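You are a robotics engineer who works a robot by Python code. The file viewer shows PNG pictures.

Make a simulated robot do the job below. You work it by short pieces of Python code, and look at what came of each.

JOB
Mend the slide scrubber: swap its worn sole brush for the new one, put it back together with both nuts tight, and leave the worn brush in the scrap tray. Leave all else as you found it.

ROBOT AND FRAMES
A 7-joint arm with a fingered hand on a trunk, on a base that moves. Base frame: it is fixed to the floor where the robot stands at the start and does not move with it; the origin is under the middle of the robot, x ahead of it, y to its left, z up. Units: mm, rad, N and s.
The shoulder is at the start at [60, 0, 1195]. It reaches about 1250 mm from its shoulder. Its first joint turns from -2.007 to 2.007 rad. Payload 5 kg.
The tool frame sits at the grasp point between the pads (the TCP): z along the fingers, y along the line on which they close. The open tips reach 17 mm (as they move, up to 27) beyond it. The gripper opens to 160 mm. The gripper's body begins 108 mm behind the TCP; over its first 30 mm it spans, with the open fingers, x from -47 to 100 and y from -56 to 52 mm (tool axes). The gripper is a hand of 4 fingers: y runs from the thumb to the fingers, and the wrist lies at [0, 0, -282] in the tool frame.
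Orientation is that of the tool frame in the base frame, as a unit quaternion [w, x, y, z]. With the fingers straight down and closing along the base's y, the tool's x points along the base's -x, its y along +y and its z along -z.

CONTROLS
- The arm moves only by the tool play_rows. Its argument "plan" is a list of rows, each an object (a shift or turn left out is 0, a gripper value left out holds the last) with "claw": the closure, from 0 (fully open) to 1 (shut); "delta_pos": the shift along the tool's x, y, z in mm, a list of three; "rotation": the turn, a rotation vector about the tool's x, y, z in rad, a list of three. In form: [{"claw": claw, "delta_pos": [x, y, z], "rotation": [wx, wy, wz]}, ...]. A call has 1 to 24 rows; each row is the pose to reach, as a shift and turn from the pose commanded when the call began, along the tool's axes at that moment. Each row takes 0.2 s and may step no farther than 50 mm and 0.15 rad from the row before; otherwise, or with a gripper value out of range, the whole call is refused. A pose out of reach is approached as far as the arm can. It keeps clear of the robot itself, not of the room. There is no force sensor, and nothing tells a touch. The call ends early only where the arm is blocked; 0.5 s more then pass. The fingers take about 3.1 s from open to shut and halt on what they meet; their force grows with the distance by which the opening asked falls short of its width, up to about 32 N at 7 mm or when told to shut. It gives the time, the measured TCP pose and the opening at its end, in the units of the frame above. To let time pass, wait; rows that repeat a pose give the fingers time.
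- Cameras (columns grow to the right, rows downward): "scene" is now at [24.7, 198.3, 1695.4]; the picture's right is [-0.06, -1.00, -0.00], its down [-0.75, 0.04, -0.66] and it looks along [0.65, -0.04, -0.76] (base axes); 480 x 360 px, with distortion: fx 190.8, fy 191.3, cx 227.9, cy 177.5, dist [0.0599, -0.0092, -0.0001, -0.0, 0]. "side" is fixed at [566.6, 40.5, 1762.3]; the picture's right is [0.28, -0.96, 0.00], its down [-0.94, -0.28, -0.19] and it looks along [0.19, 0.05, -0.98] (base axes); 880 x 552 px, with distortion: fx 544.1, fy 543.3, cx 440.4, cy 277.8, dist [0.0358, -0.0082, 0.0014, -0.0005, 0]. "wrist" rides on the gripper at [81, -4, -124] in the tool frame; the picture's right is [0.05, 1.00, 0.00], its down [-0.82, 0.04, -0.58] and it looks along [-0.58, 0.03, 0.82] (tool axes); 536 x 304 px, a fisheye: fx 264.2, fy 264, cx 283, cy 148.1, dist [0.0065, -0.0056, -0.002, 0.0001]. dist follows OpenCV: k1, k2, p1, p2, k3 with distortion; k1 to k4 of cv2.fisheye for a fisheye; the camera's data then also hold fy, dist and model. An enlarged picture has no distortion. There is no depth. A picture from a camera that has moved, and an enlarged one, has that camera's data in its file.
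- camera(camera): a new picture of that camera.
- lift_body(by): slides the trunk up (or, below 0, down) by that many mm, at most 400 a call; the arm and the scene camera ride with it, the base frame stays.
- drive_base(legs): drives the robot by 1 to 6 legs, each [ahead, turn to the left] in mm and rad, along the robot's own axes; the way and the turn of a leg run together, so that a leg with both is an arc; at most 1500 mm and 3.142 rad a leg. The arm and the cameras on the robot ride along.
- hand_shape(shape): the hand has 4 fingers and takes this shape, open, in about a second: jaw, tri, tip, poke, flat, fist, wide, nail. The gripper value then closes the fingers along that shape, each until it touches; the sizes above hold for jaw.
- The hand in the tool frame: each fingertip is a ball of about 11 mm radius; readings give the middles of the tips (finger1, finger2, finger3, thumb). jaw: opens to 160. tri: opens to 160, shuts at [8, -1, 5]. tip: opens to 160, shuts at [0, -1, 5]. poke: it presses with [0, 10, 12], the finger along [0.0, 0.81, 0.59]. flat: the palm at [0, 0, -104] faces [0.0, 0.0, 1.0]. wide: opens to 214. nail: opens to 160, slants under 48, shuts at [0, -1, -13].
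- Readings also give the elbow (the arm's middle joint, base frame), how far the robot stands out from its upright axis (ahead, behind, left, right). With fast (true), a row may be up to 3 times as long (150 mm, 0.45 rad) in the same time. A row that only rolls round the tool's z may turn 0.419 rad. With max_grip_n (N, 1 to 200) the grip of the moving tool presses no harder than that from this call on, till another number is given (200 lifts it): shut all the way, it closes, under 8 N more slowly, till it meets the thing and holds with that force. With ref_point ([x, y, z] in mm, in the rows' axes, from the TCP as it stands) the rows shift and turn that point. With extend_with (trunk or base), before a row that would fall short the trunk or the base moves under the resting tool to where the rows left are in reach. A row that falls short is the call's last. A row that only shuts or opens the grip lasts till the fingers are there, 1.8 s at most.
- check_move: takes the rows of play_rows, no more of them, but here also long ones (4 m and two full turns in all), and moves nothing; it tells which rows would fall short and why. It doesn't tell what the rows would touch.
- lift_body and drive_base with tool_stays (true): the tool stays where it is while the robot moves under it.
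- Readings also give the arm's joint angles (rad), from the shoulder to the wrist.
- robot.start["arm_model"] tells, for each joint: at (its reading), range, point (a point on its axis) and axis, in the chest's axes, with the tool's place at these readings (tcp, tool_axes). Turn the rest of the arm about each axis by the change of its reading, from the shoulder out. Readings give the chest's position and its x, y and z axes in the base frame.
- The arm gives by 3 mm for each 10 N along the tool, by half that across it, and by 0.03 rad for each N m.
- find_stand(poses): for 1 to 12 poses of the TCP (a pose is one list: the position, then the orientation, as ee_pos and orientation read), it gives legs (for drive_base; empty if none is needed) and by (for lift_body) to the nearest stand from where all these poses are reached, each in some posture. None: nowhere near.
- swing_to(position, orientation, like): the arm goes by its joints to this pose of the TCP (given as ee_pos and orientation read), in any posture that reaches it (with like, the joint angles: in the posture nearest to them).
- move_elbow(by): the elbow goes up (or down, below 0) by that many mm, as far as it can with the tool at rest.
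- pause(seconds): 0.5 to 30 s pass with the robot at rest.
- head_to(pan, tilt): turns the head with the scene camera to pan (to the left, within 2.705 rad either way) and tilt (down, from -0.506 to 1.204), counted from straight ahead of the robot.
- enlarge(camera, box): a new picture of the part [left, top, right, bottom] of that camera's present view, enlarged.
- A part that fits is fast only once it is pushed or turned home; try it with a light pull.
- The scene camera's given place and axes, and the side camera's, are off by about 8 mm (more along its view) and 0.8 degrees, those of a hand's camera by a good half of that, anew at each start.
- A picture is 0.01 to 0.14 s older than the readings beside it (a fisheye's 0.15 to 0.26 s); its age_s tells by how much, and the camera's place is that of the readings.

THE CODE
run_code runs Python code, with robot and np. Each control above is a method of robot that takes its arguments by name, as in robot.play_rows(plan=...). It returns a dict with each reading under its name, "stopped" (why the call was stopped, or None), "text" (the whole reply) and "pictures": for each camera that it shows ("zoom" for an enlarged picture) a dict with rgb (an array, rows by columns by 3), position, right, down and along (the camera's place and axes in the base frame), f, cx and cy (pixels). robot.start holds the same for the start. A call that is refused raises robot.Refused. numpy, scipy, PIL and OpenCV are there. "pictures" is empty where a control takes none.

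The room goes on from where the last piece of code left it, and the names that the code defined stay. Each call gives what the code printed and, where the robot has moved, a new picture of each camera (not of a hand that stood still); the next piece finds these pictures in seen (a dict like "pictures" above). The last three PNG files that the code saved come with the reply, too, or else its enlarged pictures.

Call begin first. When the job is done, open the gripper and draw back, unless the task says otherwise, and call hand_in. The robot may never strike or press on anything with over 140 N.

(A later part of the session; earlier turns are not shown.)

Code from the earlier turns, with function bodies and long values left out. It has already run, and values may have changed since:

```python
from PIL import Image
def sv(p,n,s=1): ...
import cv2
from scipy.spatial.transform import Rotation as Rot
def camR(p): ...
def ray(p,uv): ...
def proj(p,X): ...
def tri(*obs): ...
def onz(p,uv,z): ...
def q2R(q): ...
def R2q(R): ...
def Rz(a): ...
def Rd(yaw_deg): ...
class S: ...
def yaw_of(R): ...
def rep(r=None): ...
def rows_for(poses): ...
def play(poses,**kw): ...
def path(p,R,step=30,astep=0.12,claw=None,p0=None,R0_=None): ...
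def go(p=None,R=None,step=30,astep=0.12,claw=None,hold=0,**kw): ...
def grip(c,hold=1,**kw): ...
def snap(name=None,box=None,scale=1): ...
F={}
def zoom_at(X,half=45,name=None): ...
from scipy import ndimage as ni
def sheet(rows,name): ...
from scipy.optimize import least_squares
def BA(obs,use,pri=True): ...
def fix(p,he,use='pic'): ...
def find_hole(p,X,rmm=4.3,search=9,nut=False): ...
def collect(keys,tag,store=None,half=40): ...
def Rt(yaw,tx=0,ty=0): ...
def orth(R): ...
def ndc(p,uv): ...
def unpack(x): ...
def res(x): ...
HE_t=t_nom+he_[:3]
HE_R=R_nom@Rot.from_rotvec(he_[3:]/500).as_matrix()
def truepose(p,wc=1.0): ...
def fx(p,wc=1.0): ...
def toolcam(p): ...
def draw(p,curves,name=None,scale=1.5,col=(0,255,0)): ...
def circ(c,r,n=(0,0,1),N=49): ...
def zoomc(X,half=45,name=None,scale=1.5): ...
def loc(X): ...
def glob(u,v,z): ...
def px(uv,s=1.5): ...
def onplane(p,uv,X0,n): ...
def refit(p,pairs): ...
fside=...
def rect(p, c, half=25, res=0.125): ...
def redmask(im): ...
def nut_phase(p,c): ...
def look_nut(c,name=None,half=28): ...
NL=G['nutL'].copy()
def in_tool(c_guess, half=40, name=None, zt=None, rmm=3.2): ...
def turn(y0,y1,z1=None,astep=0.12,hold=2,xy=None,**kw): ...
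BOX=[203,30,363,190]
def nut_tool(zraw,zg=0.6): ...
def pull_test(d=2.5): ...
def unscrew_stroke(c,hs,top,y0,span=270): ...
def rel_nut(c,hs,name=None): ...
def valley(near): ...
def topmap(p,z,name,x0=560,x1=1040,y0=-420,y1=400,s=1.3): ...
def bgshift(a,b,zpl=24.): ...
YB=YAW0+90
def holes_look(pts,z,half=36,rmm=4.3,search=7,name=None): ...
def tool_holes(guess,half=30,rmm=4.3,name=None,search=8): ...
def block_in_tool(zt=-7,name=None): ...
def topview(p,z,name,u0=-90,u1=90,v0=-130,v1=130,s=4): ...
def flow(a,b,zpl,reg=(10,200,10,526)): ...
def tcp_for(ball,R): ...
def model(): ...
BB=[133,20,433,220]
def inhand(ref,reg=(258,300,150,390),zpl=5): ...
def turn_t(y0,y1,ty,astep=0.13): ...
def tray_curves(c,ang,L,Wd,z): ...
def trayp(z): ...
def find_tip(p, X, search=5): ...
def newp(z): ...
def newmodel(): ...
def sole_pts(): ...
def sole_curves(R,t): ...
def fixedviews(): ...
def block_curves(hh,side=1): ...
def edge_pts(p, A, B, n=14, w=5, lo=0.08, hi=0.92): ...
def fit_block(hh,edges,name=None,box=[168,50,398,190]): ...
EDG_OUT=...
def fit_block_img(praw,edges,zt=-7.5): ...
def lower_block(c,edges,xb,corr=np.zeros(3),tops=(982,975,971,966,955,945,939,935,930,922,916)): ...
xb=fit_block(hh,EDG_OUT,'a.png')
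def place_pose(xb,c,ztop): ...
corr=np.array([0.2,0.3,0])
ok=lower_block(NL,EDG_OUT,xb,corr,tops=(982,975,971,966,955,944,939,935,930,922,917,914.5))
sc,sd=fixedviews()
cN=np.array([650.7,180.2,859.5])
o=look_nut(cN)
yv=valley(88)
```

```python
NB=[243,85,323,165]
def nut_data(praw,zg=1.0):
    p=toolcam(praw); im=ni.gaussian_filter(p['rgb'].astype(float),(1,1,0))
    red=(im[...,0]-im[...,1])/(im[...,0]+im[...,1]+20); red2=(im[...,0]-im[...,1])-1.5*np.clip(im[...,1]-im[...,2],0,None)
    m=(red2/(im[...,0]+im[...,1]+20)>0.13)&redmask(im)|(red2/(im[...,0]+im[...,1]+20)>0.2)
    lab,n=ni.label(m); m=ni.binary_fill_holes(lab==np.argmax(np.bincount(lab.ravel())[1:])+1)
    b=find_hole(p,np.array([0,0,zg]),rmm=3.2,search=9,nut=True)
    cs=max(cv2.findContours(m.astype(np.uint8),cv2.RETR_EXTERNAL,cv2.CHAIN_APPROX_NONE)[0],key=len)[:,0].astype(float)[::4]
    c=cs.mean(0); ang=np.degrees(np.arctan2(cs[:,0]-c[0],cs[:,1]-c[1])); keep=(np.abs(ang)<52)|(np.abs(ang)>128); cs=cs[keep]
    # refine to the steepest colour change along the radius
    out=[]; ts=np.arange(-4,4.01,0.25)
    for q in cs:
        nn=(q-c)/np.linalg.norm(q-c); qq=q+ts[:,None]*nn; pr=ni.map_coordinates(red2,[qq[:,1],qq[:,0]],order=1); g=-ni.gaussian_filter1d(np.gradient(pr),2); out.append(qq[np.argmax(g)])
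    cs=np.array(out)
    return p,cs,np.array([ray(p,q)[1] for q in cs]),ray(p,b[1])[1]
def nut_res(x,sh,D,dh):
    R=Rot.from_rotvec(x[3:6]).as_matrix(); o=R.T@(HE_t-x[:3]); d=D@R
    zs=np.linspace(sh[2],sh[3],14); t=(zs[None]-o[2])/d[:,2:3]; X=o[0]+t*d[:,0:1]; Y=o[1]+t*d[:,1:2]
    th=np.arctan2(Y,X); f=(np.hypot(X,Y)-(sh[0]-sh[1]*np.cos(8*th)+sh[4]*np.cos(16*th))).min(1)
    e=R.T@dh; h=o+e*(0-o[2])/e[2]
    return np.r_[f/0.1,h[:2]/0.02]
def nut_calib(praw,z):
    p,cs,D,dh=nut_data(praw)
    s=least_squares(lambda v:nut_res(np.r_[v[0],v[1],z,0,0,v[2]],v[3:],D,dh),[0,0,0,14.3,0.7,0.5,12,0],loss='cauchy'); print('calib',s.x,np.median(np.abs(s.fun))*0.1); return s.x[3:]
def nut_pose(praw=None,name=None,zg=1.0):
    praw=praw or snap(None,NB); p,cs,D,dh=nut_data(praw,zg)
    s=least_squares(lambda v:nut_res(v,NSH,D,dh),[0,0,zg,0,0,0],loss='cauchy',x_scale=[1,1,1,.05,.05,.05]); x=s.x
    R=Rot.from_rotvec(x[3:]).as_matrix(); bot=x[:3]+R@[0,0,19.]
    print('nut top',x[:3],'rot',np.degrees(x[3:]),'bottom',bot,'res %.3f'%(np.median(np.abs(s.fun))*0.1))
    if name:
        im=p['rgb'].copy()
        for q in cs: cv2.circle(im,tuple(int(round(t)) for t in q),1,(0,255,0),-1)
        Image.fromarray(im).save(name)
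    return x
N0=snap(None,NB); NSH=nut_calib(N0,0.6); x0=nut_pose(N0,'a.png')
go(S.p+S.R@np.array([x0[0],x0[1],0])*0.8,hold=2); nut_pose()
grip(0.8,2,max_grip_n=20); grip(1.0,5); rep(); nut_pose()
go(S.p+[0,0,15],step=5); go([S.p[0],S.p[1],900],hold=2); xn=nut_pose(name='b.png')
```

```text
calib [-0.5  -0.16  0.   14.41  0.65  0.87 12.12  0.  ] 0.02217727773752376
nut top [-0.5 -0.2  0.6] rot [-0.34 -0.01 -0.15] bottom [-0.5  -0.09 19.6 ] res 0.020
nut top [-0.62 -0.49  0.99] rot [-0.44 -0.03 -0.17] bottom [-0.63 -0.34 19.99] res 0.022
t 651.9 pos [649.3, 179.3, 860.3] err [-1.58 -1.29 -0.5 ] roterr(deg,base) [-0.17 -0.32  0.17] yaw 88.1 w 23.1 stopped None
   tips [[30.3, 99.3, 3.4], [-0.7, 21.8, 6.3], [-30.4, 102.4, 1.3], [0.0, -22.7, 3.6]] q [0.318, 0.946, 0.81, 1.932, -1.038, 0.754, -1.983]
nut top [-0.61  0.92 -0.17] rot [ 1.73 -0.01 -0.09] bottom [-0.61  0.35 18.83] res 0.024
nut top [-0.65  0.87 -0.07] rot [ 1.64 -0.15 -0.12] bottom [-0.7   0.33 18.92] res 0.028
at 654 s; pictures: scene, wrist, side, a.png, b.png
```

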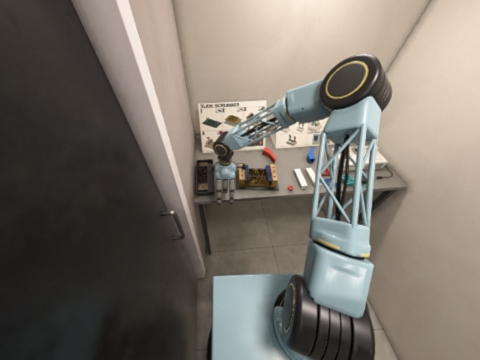

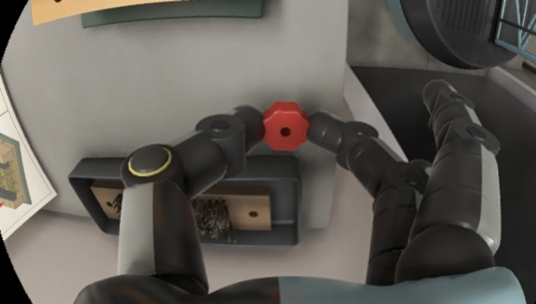

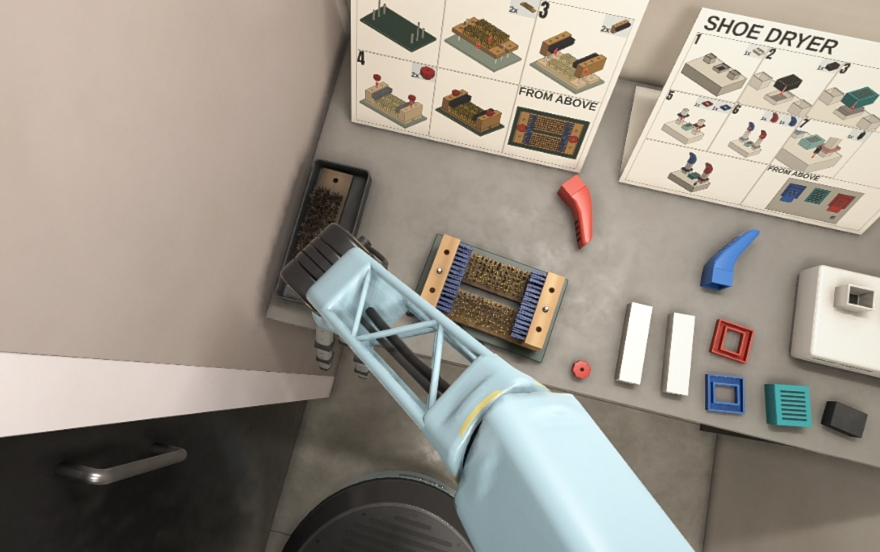

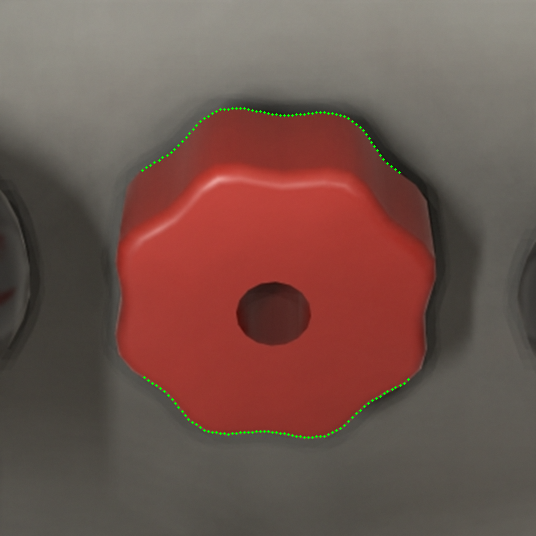

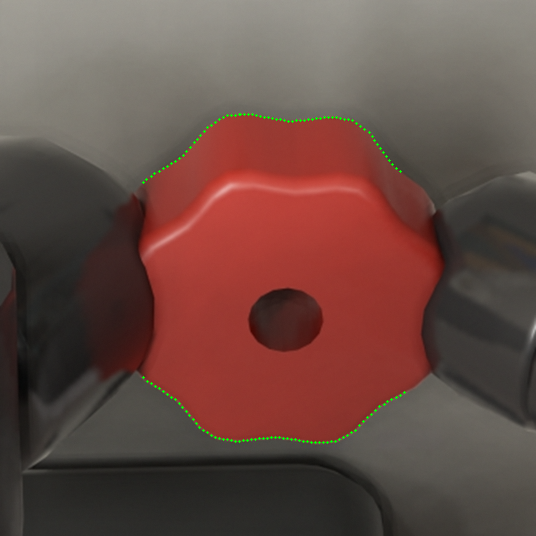

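```python
def nutpose_to(xn,c,ztop,yaw):
    R=Rd(yaw)@Rot.from_rotvec(np.r_[xn[3:5],0]).as_matrix().T
    return np.array([c[0],c[1],ztop])-R@xn[:3],R
def stud_off(c,P,R,name=None):
    X=np.array([c[0],c[1],926.5]); z=zoomc(X-[0,0,4],16); z.update(position=P+R@HE_t-[0,0,0.7],right=(R@HE_R)[:,0],down=(R@HE_R)[:,1],along=(R@HE_R)[:,2])
    draw(z,[circ(X,2),circ(X-[0,0,1],3),circ(X-[0,0,12],4.6)],name,1.5); return z
go([S.p[0],S.p[1],990],step=25); P,R=nutpose_to(xn,NL,990,70); go(P,R,step=20); P,R=nutpose_to(xn,NL,978,70); go(P,R,step=4,hold=3); rep()
zs=stud_off(NL,P,R,'a.png'); xn2=nut_pose()
```

```text
t 658.0 pos [738.7, 85.9, 976.6] err [-0.81  1.22 -1.31] roterr(deg,base) [ 0.02 -0.03  0.12] yaw 70.1 w 22.8 stopped None
   tips [[29.8, 94.8, 4.4], [-0.7, 21.8, 6.3], [-29.5, 100.8, 1.5], [0.0, -22.7, 3.6]] q [0.492, 0.878, 0.904, 1.716, -0.792, 0.99, -2.077]
nut top [-0.76  0.92  0.09] rot [ 2.22 -0.24  0.08] bottom [-0.84  0.18 19.08] res 0.026
at 658 s; pictures: scene, wrist, side, a.png
```

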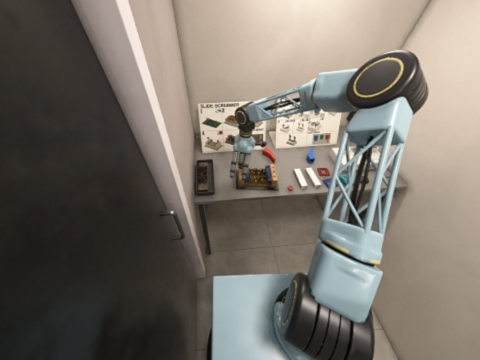

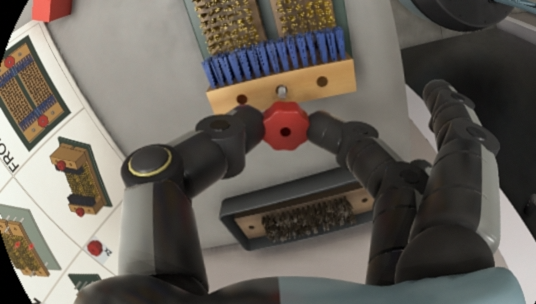

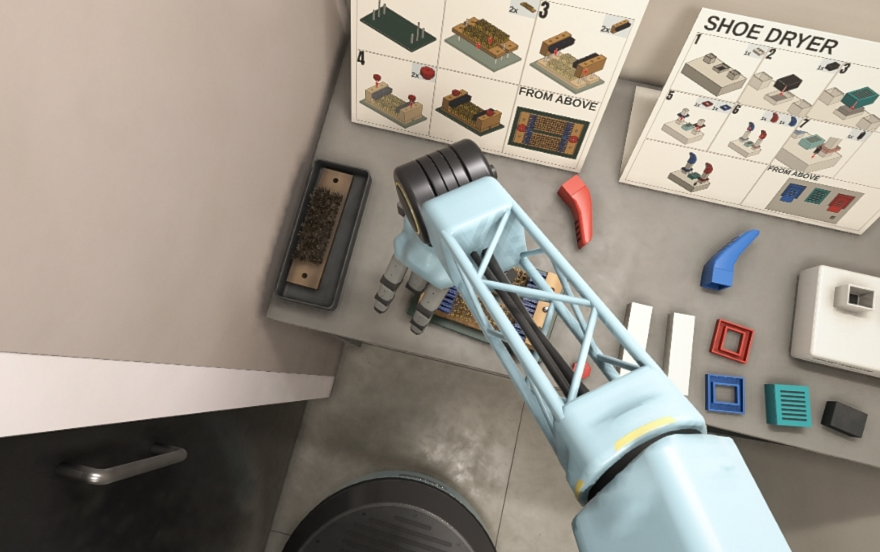

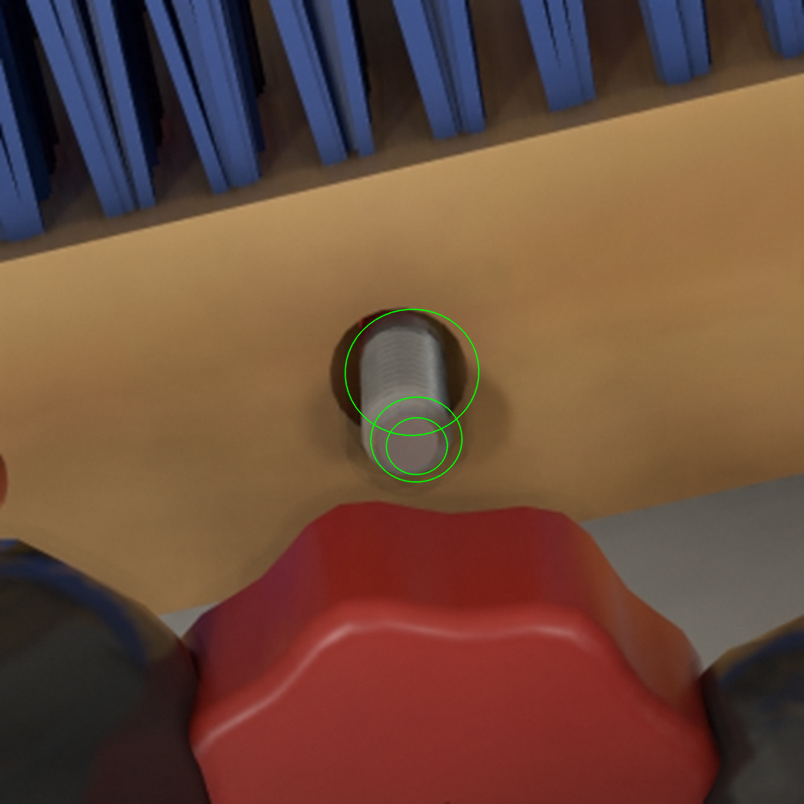

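```python
corr=onz(zs,px((409,447)),926.5)-np.array([NL[0],NL[1],926.5]); print(corr); xn=xn2
def seat_nut(c,xn,corr,yaw,tops=(950,946,943.5,941,939,937,935.5)):
    a=None
    for zt in tops:
        P,R=nutpose_to(xn,c,zt,yaw); go(P+corr,R,step=4 if zt>948 else 1.5,hold=2); e=np.array(S.r['ee_pos'])-S.p
        b=snap(None,BOX); h=bgshift(a,b,zt-910) if a is not None else 0; a=b
        print(zt,'err',e,'hand moved %.2f'%h,end=' '); nut_pose()
        if e[2]>2.3: print('halt'); break
    return zt
zt=seat_nut(NL,xn,corr,70); snap('a.png',BOX,1.3)
sc,sd=fixedviews(); sv(sc,'b.png',2)
```

```text
[ 0.48 -0.07  0.  ]
950 err [ 0.9  -0.09  0.44] hand moved 0.00 Traceback (most recent call last):
  File "code71", line 11, in <module>
    zt=seat_nut(NL,xn,corr,70); snap('a.png',BOX,1.3)
  File "code71", line 8, in seat_nut
    print(zt,'err',e,'hand moved %.2f'%h,end=' '); nut_pose()
                                                   ~~~~~~~~^^
  File "code69", line 27, in nut_pose
    praw=praw or snap(None,NB); p,cs,D,dh=nut_data(praw,zg)
                                          ~~~~~~~~^^^^^^^^^
  File "code69", line 16, in nut_data
    return p,cs,np.array([ray(p,q)[1] for q in cs]),ray(p,b[1])[1]
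                                                          ~^^^
TypeError: 'NoneType' object is not subscriptable
at 660 s; pictures: scene, wrist, side, 1227_zoom.png, 1228_zoom.png
```

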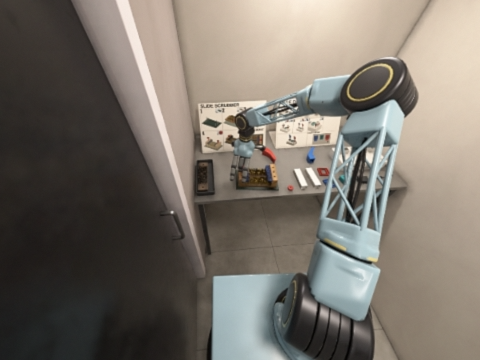

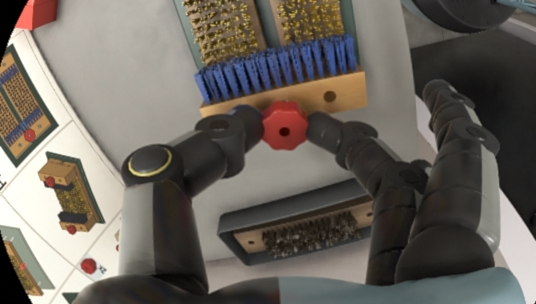

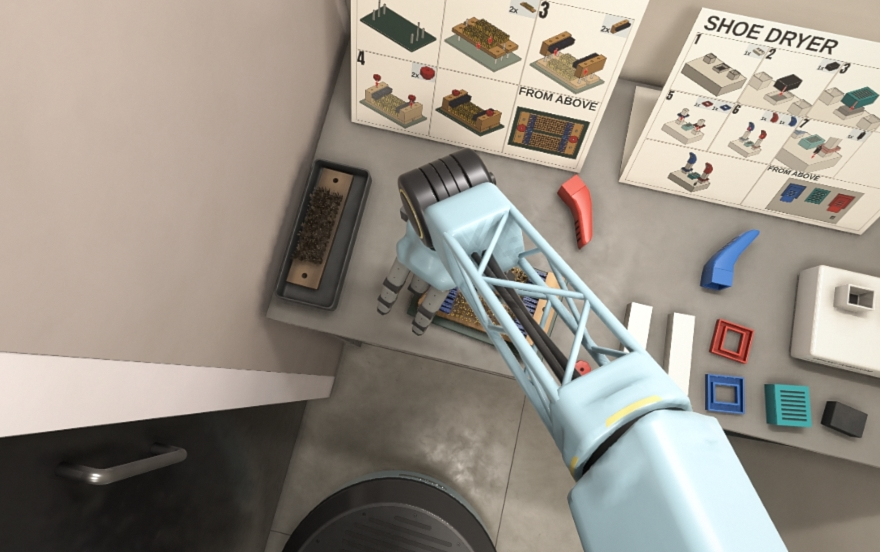

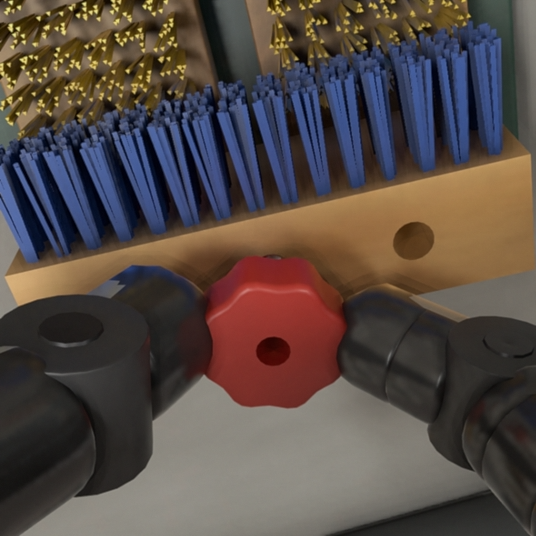

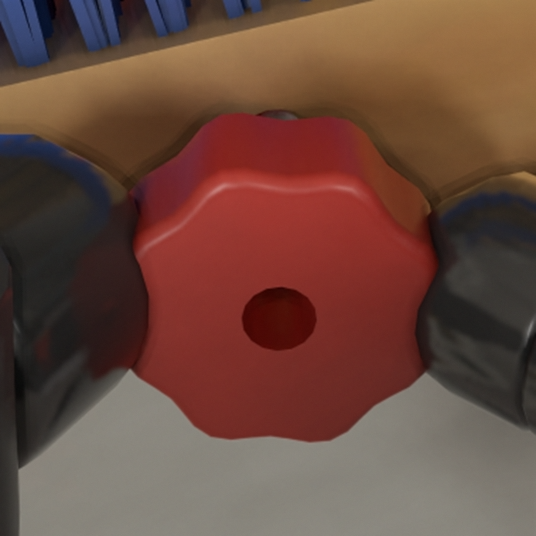

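```python
_fh=find_hole
def find_hole(p,X,rmm=4.3,search=9,nut=False):
    if nut:
        for ch in (0,1):
            q=dict(p); q['rgb']=np.repeat(p['rgb'][...,ch:ch+1],3,2); b=_fh(q,X,rmm,search,False)
            if b is not None and b[3]>5.9: return b
    return _fh(p,X,rmm,search,nut)
xn=nut_pose(name='a.png')
def seat_nut(c,xn,corr,yaw,tops=(949,946,943.5,941,939,937,935.5)):
    a=None
    for zt in tops:
        P,R=nutpose_to(xn,c,zt,yaw); go(P+corr,R,step=4 if zt>948 else 1.5,hold=2); e=np.array(S.r['ee_pos'])-S.p
        b=snap(None,BOX); h=bgshift(a,b,zt-910) if a is not None else 0; a=b
        print(zt,'err',e,'hand moved %.2f'%h,end=' ')
        try: nut_pose()
        except Exception as ex: print('no fit')
        if e[2]>2.3: print('halt'); break
    return zt
zt=seat_nut(NL,xn,corr,70); snap('a.png',BOX,1.3)
sc,sd=fixedviews(); sv(sc,'b.png',2)
```

```text
nut top [-0.7   0.33  0.22] rot [ 1.34 -0.42  0.08] bottom [-0.84 -0.11 19.21] res 0.028
949 err [-0.48  1.05  0.58] hand moved 0.00 nut top [-0.65  0.31  0.02] rot [1.37 0.14 0.13] bottom [-0.6  -0.14 19.01] res 0.037
946 err [-1.38 -1.15 -1.22] hand moved -5.59 nut top [-0.65  0.31  0.02] rot [1.39 0.13 0.14] bottom [-0.61 -0.15 19.01] res 0.037
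943.5 err [-0.88 -0.95 -1.12] hand moved -0.38 nut top [-0.53  0.35  0.2 ] rot [ 1.33 -2.58  0.05] bottom [-1.39 -0.09 19.18] res 0.027
941 err [-1.28 -0.85 -0.82] hand moved -1.48 nut top [-0.6   0.34  0.18] rot [ 1.27 -1.53  0.02] bottom [-1.11 -0.08 19.16] res 0.026
939 err [-1.48  0.45 -0.72] hand moved -1.85 nut top [-0.62  0.36  0.21] rot [ 1.41 -1.15  0.15] bottom [-1.  -0.1 19.2] res 0.026
937 err [-1.98  2.05  0.18] hand moved -0.85 nut top [-0.6   0.41 -0.08] rot [ 1.44 -0.1   0.23] bottom [-0.64 -0.07 18.91] res 0.035
935.5 err [-1.98  1.95  1.38] hand moved -0.45 nut top [-0.69  0.46 -0.22] rot [ 1.48 -0.52  0.21] bottom [-0.87 -0.03 18.78] res 0.035
at 666 s; pictures: scene, wrist, side, a.png, b.png
```

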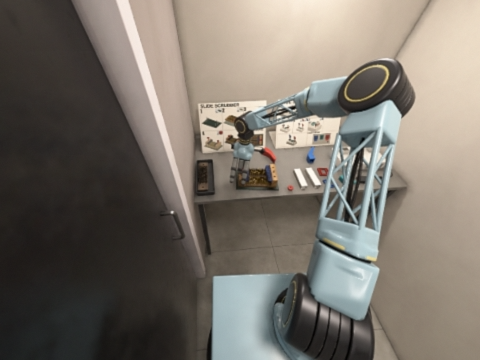

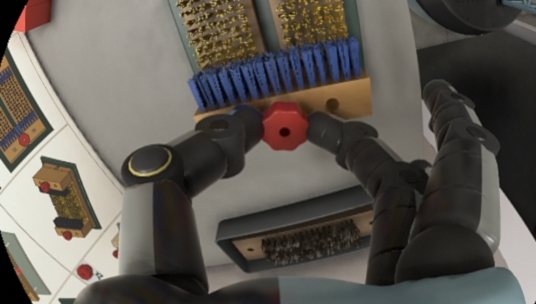

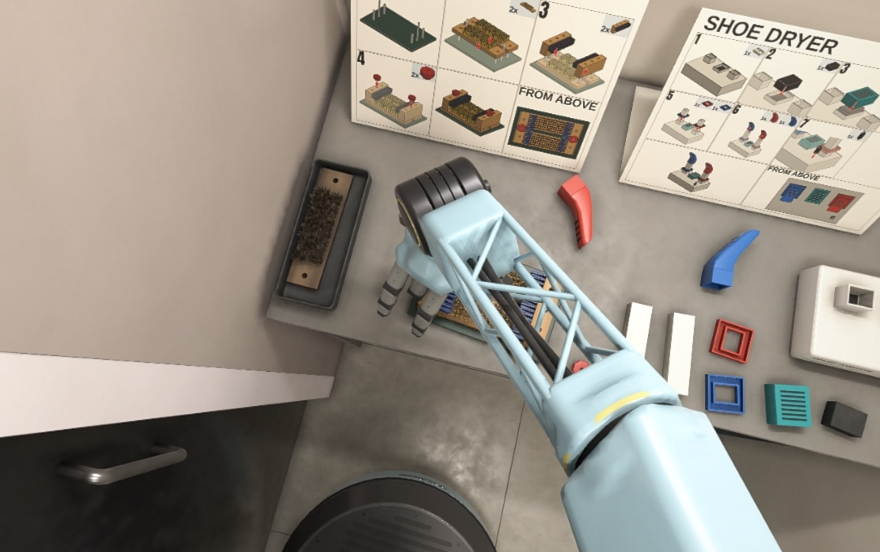

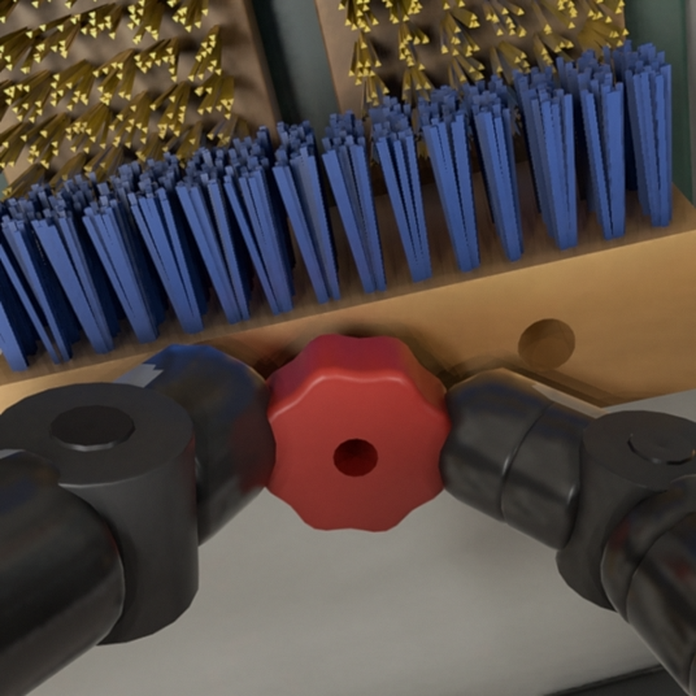

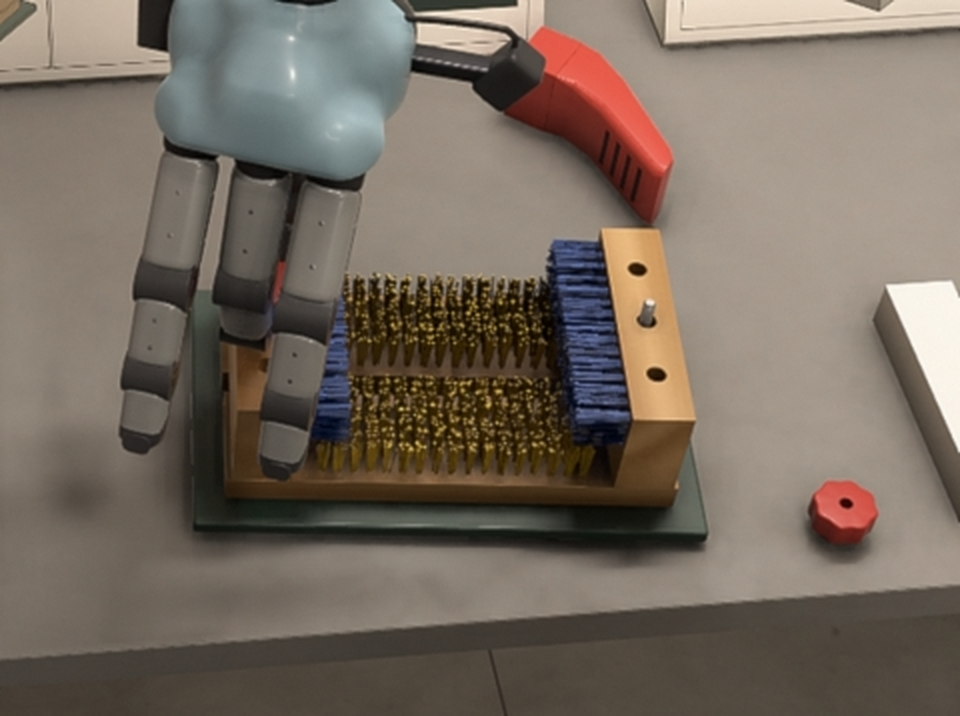

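```python
def screw(c,xn,y0,y1,z0,z1,corr=np.zeros(3),astep=0.13,hold=2):
    n=int(np.ceil(abs(np.radians(y1-y0))/astep)); ps=[]
    for k in range(1,n+1):
        P,R=nutpose_to(xn,c,z0+(z1-z0)*k/n,y0+(y1-y0)*k/n); ps.append((P+corr,R,None))
    ps+=[ps[-1]]*hold
    for i in range(0,len(ps),22): play(ps[i:i+22])
    S.yaw=y1
xn=nut_pose()
screw(NL,xn,70,-65,935.8,935.5,corr*0.5); rep(); nut_pose()
screw(NL,xn,-65,-200,935.5,935.2); rep(); nut_pose(); X=rel_nut([NL[0],NL[1],936.7],['hLn','hLf'],'a.png')
P,R=nutpose_to(xn,NL,937.3,-200); go(P,R,hold=2); rise,p0=pull_test(2.5); go(p0,hold=1)
```

```text
nut top [-0.69  0.46 -0.18] rot [ 1.48 -0.68  0.19] bottom [-0.92 -0.03 18.81] res 0.032
t 670.4 pos [737.2, 86.6, 936.0] err [-1.24  0.61  0.69] roterr(deg,base) [ 0.13 -0.22 -0.25] yaw -65.2 w 22.7 stopped None
   tips [[29.8, 94.8, 4.4], [0.6, 20.7, 6.9], [-29.5, 100.8, 1.5], [0.0, -22.7, 3.6]] q [0.122, 0.724, 0.325, 1.763, -0.309, 0.681, -0.07]
nut top [-0.4   0.43 -0.54] rot [ 1.49 -0.77 -0.55] bottom [-0.65 -0.07 18.45] res 0.030
t 674.7 pos [738.3, 86.2, 936.0] err [-1.42  0.42  0.99] roterr(deg,base) [ 0.23  0.14 -0.15] yaw 159.9 w 22.6 stopped None
   tips [[29.8, 94.8, 4.4], [0.6, 20.7, 6.9], [-29.5, 100.8, 1.5], [0.0, -22.7, 3.6]] q [-0.351, 0.731, -0.293, 1.742, 0.264, 0.71, 1.848]
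nut top [-0.53  0.29 -0.45] rot [ 1.17 -0.49 -0.68] bottom [-0.7  -0.1  18.55] res 0.029
nut top [738.89  85.5  937.44] phase 2.8 0.65 14.2 holes off [array([0.43, 0.21])]
   pull: hand rose 0.19, nut rose -0.10 w 22.4
at 677 s; pictures: scene, wrist, side, a.png
```

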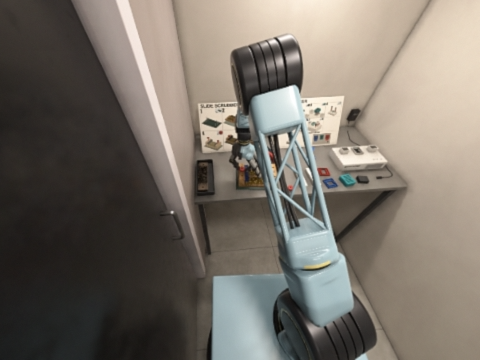

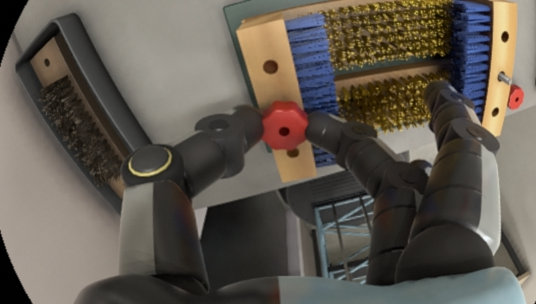

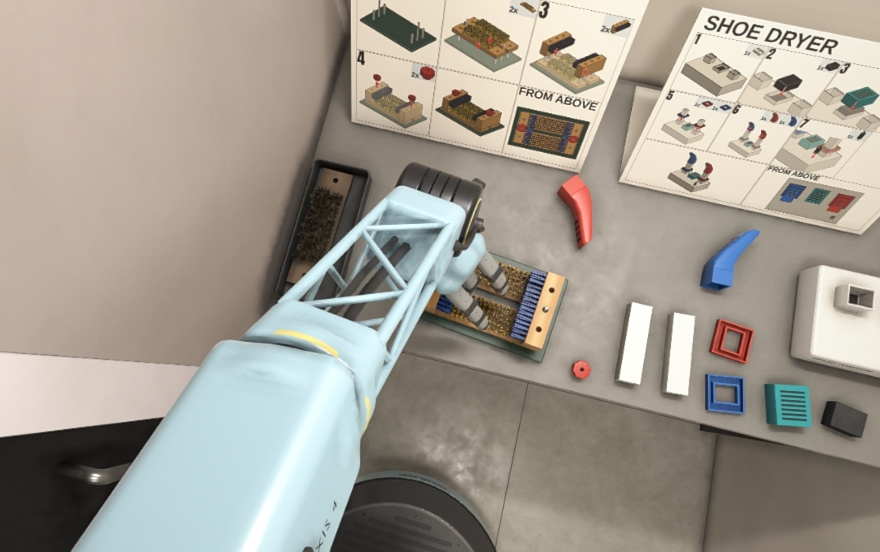

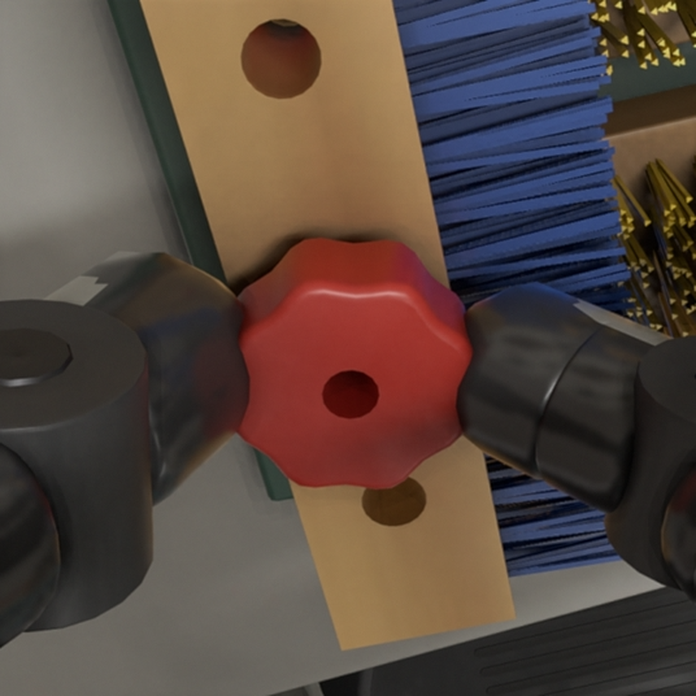

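```python
def regrip(c,hs,top,yaw_new=70):
    grip(0.72,2); X=rel_nut([c[0],c[1],top],hs,'a.png')
    go([c[0],c[1],top+6],Rd(S.yaw)); y=valley(yaw_new); turn(S.yaw,y,astep=0.35,hold=0)
    return X,y
def run_down(c,hs,top,y,span=270,N=25):
    go([c[0],c[1],top+0.8],hold=2); grip(0.8,1,max_grip_n=N); grip(1.0,3)
    turn(y,y-span,z1=top+0.6-span/360,astep=0.14)
    x=nut_pose(); print('   yaw err %.2f'%((yaw_of(q2R(S.r['orientation']))-S.yaw+180)%360-180),np.array(S.r['ee_pos'])-S.p)
    return top-span/360
hsL=['hLn','hLf']; top=937.2; turnsL=0.75
for i in range(3):
    X,y=regrip(NL,hsL,top); top=0.5*(top+X[2])
    top=run_down(NL,hsL,top,y); turnsL+=0.75
X,y=regrip(NL,hsL,top); print(top,turnsL)
```

```text
nut top [738.85  85.32 937.41] phase 3.2 0.62 14.2 holes off [array([0.66, 0.16])]
nut top [-0.3   0.07  1.21] rot [ 0.2  -0.04 -0.35] bottom [-0.32  0.01 20.21] res 0.030
   yaw err 0.05 [-0.71 -0.89 -0.66]
nut top [738.82  85.27 936.46] phase 3.5 0.65 14.3 holes off [array([-0.02,  0.26]), array([0.62, 0.07])]
nut top [-0.75 -0.04  1.04] rot [-0.02 -0.04 -0.65] bottom [-0.76 -0.04 20.04] res 0.032
   yaw err -0.23 [-0.51 -0.79 -0.36]
nut top [738.83  85.3  935.6 ] phase 3.7 0.63 14.2 holes off [array([0.77, 0.42]), array([0.78, 0.29])]
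nut top [-0.26 -0.28  0.64] rot [-0.   -0.19 -0.77] bottom [-0.32 -0.28 19.64] res 0.031
   yaw err -0.23 [-1.21  0.01 -1.33]
nut top [738.81  85.24 935.01] phase 4.2 0.63 14.2 holes off [array([0.63, 0.08]), array([0.67, 0.01])]
934.9284387338109 3.0
at 736 s; pictures: scene, wrist, side, a.png
```

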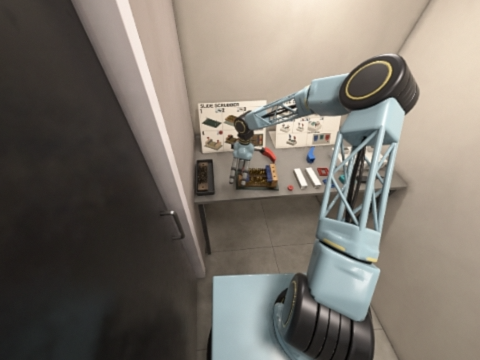

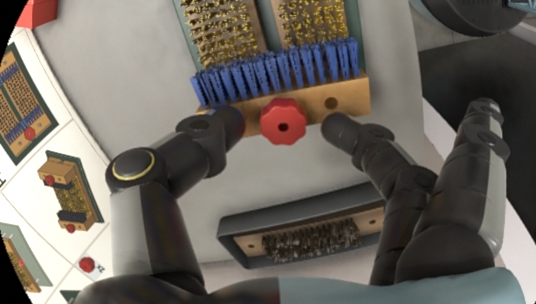

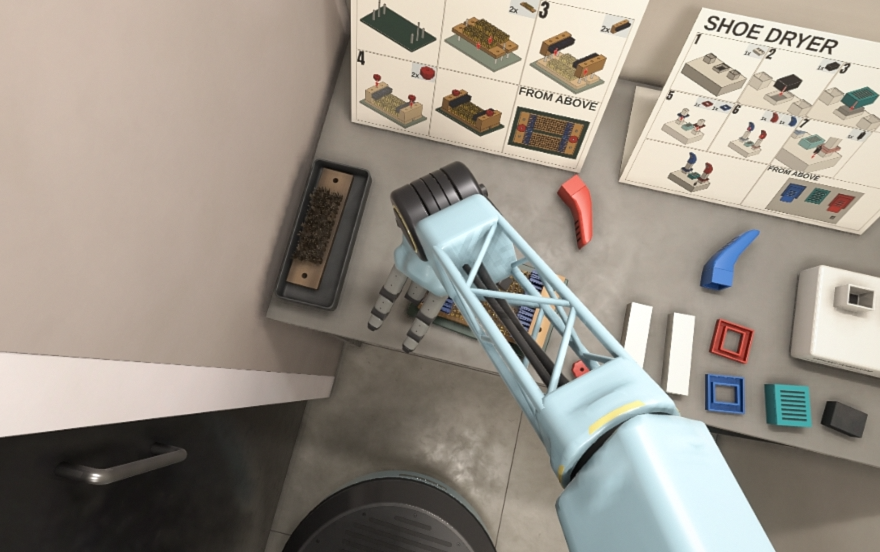

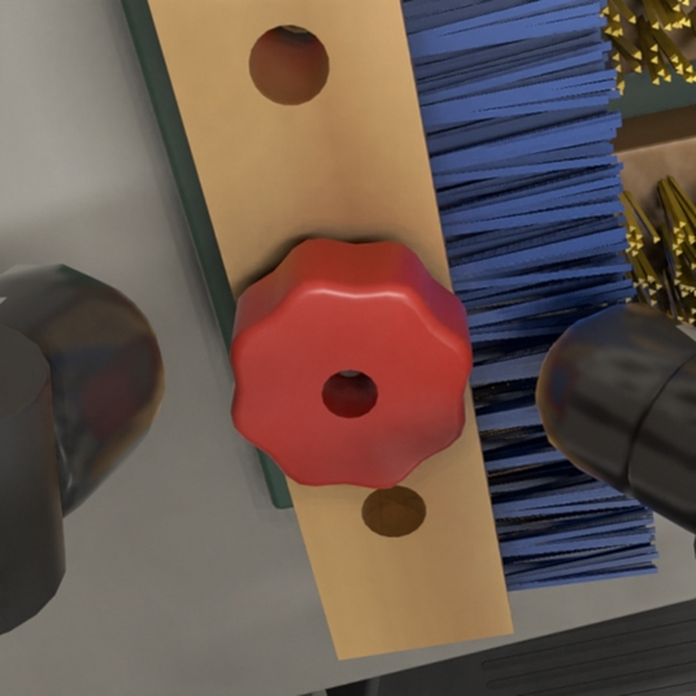

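```python
import io,contextlib
def quiet(f,*a,**k):
    with contextlib.redirect_stdout(io.StringIO()): return f(*a,**k)
def yawerr(): return (yaw_of(q2R(S.r['orientation']))-S.yaw+180)%360-180
def fine_stroke(c,top,y,span=270,step=15,N=32,regrip_=True):
    if regrip_: go([c[0],c[1],max(top,933.3)+0.8],hold=2); grip(0.8,1,max_grip_n=N); grip(1.0,3)
    log=[]
    for k in range(int(span/step)):
        turn(S.yaw,S.yaw-step,z1=max(S.p[2]-step/360,933.9),astep=0.1,hold=1)
        try: x=quiet(nut_pose); rz=np.degrees(x[5])
        except Exception: rz=np.nan
        log.append((round(S.yaw),round(yawerr(),2),round(rz,1)))
        if yawerr()>0.55 or abs(rz)>2.5: print(log); return True
    print(log); return False
hit=fine_stroke(NL,top,y); top-=0.75
if not hit:
    X,y=regrip(NL,hsL,top); hit=fine_stroke(NL,top,y); top-=0.75
print(hit); rep(); snap('b.png',BOX,1.3)
```

```text
[(57, np.float64(0.27), np.float64(0.0)), (42, np.float64(0.24), np.float64(-0.2)), (27, np.float64(-0.22), np.float64(-0.2)), (12, np.float64(0.12), np.float64(-0.3)), (-3, np.float64(0.09), np.float64(-0.1)), (-18, np.float64(-0.12), np.float64(-0.4)), (-33, np.float64(-0.06), np.float64(-0.3)), (-48, np.float64(0.14), np.float64(-0.5)), (-63, np.float64(0.11), np.float64(-0.4)), (-78, np.float64(-0.1), np.float64(-0.5)), (-93, np.float64(0.06), np.float64(-0.5)), (-108, np.float64(0.06), np.float64(-0.4)), (-123, np.float64(-0.24), np.float64(-0.5)), (-138, np.float64(-0.12), np.float64(-0.6)), (-153, np.float64(0.12), np.float64(-0.7)), (-168, np.float64(0.12), np.float64(-0.6)), (-183, np.float64(-0.03), np.float64(-0.6)), (-198, np.float64(-0.01), np.float64(-0.5))]
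nut top [738.81  85.21 934.15] phase 4.7 0.60 14.1 holes off [array([1.9 , 1.09]), array([1.36, 0.97])]
[(57, np.float64(-0.27), np.float64(-0.1)), (42, np.float64(-0.15), np.float64(-0.2)), (27, np.float64(-0.06), np.float64(-0.3)), (12, np.float64(0.04), np.float64(-0.5)), (-3, np.float64(0.12), np.float64(-0.4)), (-18, np.float64(0.03), np.float64(-0.7)), (-33, np.float64(-0.13), np.float64(-0.9)), (-48, np.float64(0.11), np.float64(-1.3)), (-63, np.float64(0.24), np.float64(-1.6)), (-78, np.float64(0.09), np.float64(-2.1)), (-93, np.float64(0.16), np.float64(-2.7))]
True
t 779.2 pos [737.6, 85.0, 934.4] err [-1.31 -0.59 -0.12] roterr(deg,base) [ 0.08 -0.24  0.16] yaw -92.6 w 23.6 stopped None
   tips [[30.5, 94.8, 5.0], [-0.1, 21.1, 5.7], [-29.7, 95.9, 3.9], [-0.2, -22.9, 3.3]] q [-0.002, 0.716, 0.169, 1.751, -0.175, 0.686, 0.309]
at 779 s; pictures: scene, wrist, side, a.png, b.png
```

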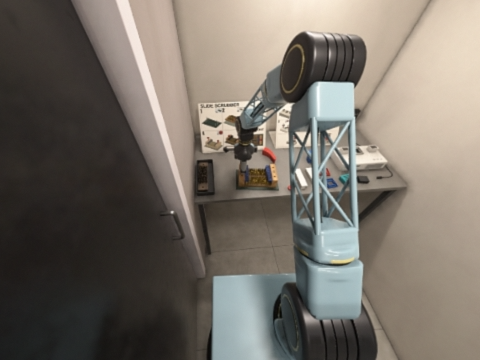

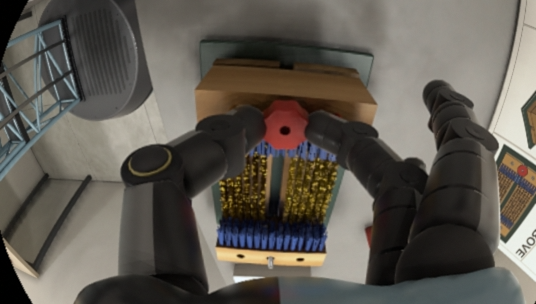

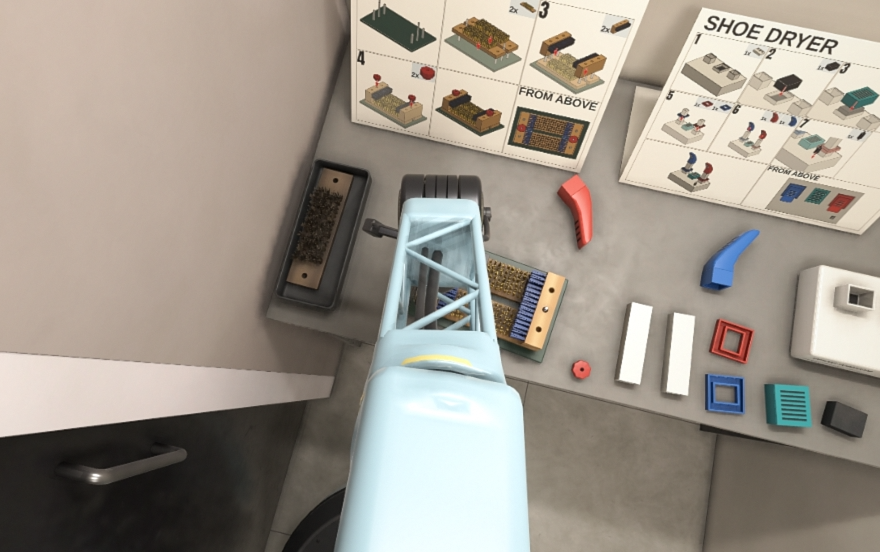

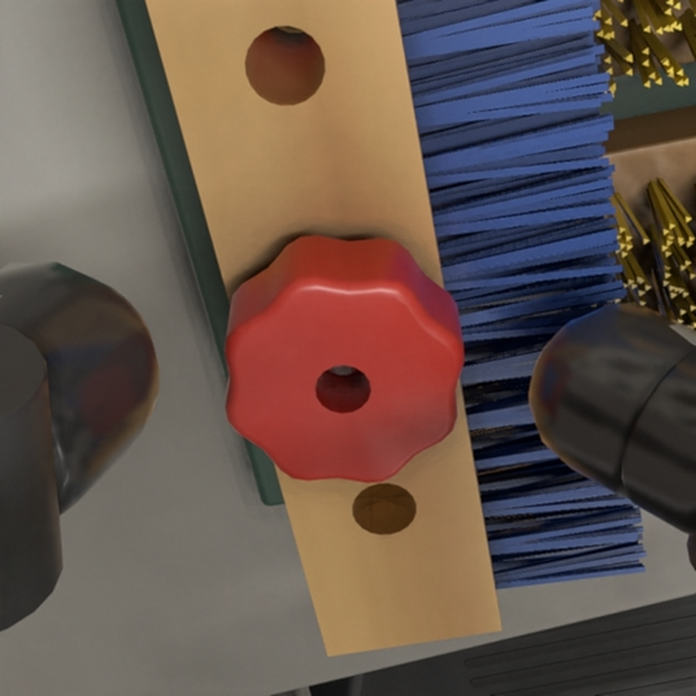

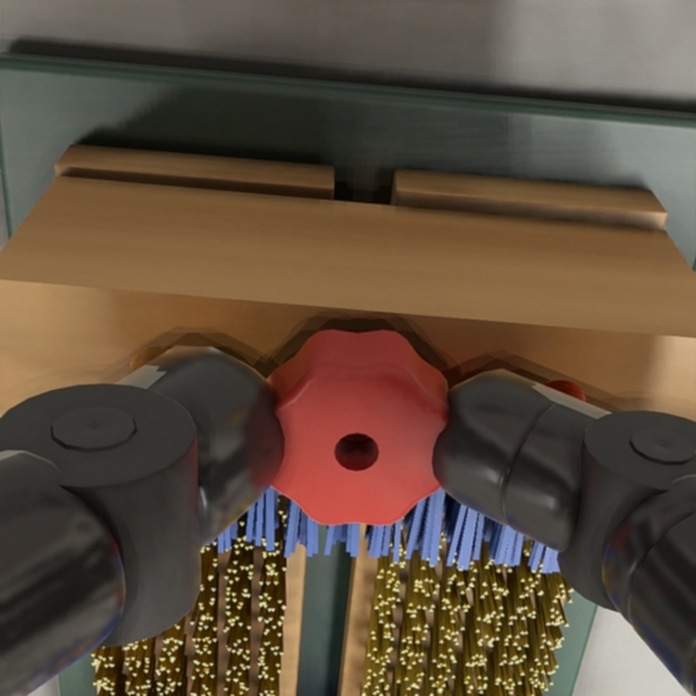

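```python
def plate_pos(keys):
    out=[]
    sd=fside(robot.enlarge(camera='side',box=[400,225,580,365])['pictures']['zoom'])
    for k in keys:
        b=find_hole(sd,F[k],search=10)
        out.append(None if b is None else (onz(sd,b[1],914.5)-F[k])[:2])
    return out
def tighten(c,keys,n=8,step=10):
    try: prev=np.degrees(quiet(nut_pose)[5])
    except Exception: prev=np.nan
    for k in range(n):
        turn(S.yaw,S.yaw-step,astep=0.06,hold=2)
        try: x=quiet(nut_pose); rz=np.degrees(x[5])
        except Exception: rz=np.nan; x=np.zeros(6)
        pp=plate_pos(keys); print('%.0f yawerr %.2f lag %.1f'%(S.yaw,yawerr(),rz),x[:3],'w',S.r['width'],'plate',pp)
        if not abs(rz-prev)<0.6*step or any(p is not None and np.linalg.norm(p)>3 for p in pp): return True
        prev=rz
    return False
print(plate_pos(['hRn','hRf']))
hit=tighten(NL,['hRn','hRf'],n=10); snap('b.png',BOX,1.3)
```

```text
[array([-0.41, -0.5 ]), array([-0.52, -0.63])]
-103 yawerr 0.57 lag -3.0 [-0.49  0.48  1.12] w 23.6 plate [array([-0.41, -0.5 ]), array([-0.53, -0.64])]
-113 yawerr 0.17 lag -3.7 [-0.26  0.48  1.12] w 23.6 plate [array([-0.44, -0.49]), array([-0.55, -0.63])]
-123 yawerr 0.24 lag -4.2 [-0.36  0.42  1.17] w 23.6 plate [array([-0.45, -0.49]), array([-0.58, -0.62])]
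-133 yawerr 0.66 lag -4.9 [-0.27  0.36  1.29] w 23.6 plate [array([-0.45, -0.49]), array([-0.58, -0.62])]
-143 yawerr 0.82 lag -5.3 [-0.43  0.44  1.15] w 23.6 plate [array([-0.46, -0.49]), array([-0.58, -0.62])]
-153 yawerr 0.63 lag -6.0 [-0.43  0.39  1.42] w 23.6 plate [array([-0.46, -0.49]), array([-0.58, -0.62])]
-163 yawerr 0.81 lag -6.5 [-0.49  0.44  1.63] w 23.6 plate [array([-0.46, -0.49]), array([-0.58, -0.63])]
-173 yawerr 0.78 lag -7.1 [-0.38  0.44  1.49] w 23.6 plate [array([-0.46, -0.49]), array([-0.61, -0.64])]
-183 yawerr 0.92 lag -7.8 [-0.4   0.3   1.59] w 23.7 plate [array([-0.46, -0.49]), array([-0.61, -0.64])]
-193 yawerr 0.69 lag -8.4 [-0.43  0.38  1.7 ] w 23.7 plate [array([-0.46, -0.49]), array([-0.62, -0.64])]
at 791 s; pictures: scene, wrist, side, b.png
```

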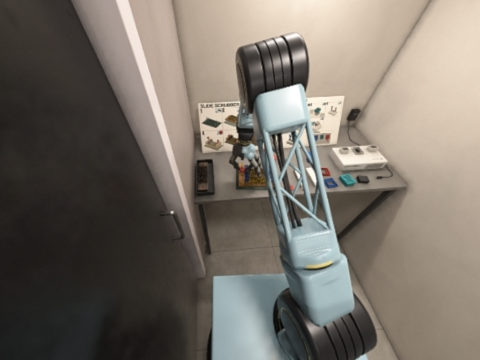

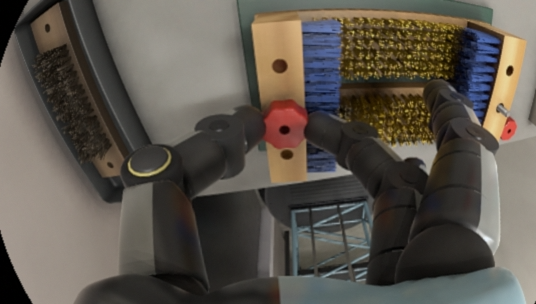

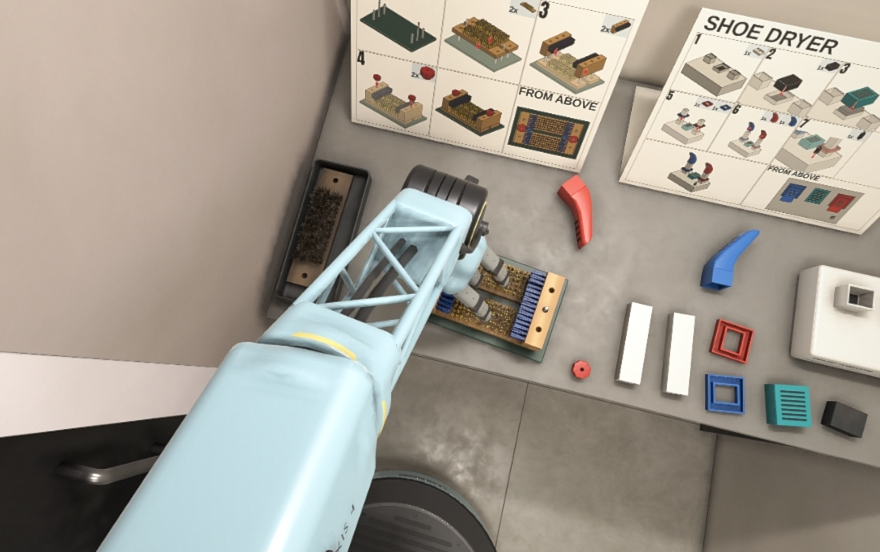

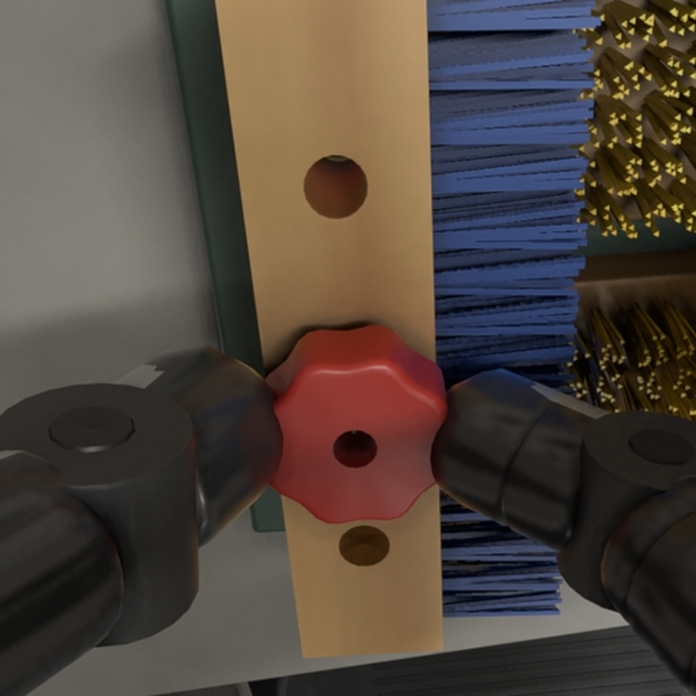

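```python
top=933.4
X,y=regrip(NL,hsL,top,yaw_new=-20)
go([NL[0],NL[1],934.0],hold=2); grip(0.8,1,max_grip_n=32); grip(1.0,3); nut_pose()
hit=tighten(NL,['hRn','hRf'],n=12); snap('b.png',BOX,1.3); print(hit)
```

```text
nut top [738.83  85.09 934.15] phase 19.9 0.66 14.0 holes off [array([2.02, 0.77]), array([1.47, 0.36])]
nut top [-0.79  0.3   1.27] rot [0.24 0.27 0.36] bottom [-0.7   0.22 20.27] res 0.037
-13 yawerr 1.01 lag -7.4 [-0.92  0.46  1.16] w 25.1 plate [array([-0.46, -0.49]), array([-0.61, -0.64])]
True
at 801 s; pictures: scene, wrist, side, a.png, b.png
```

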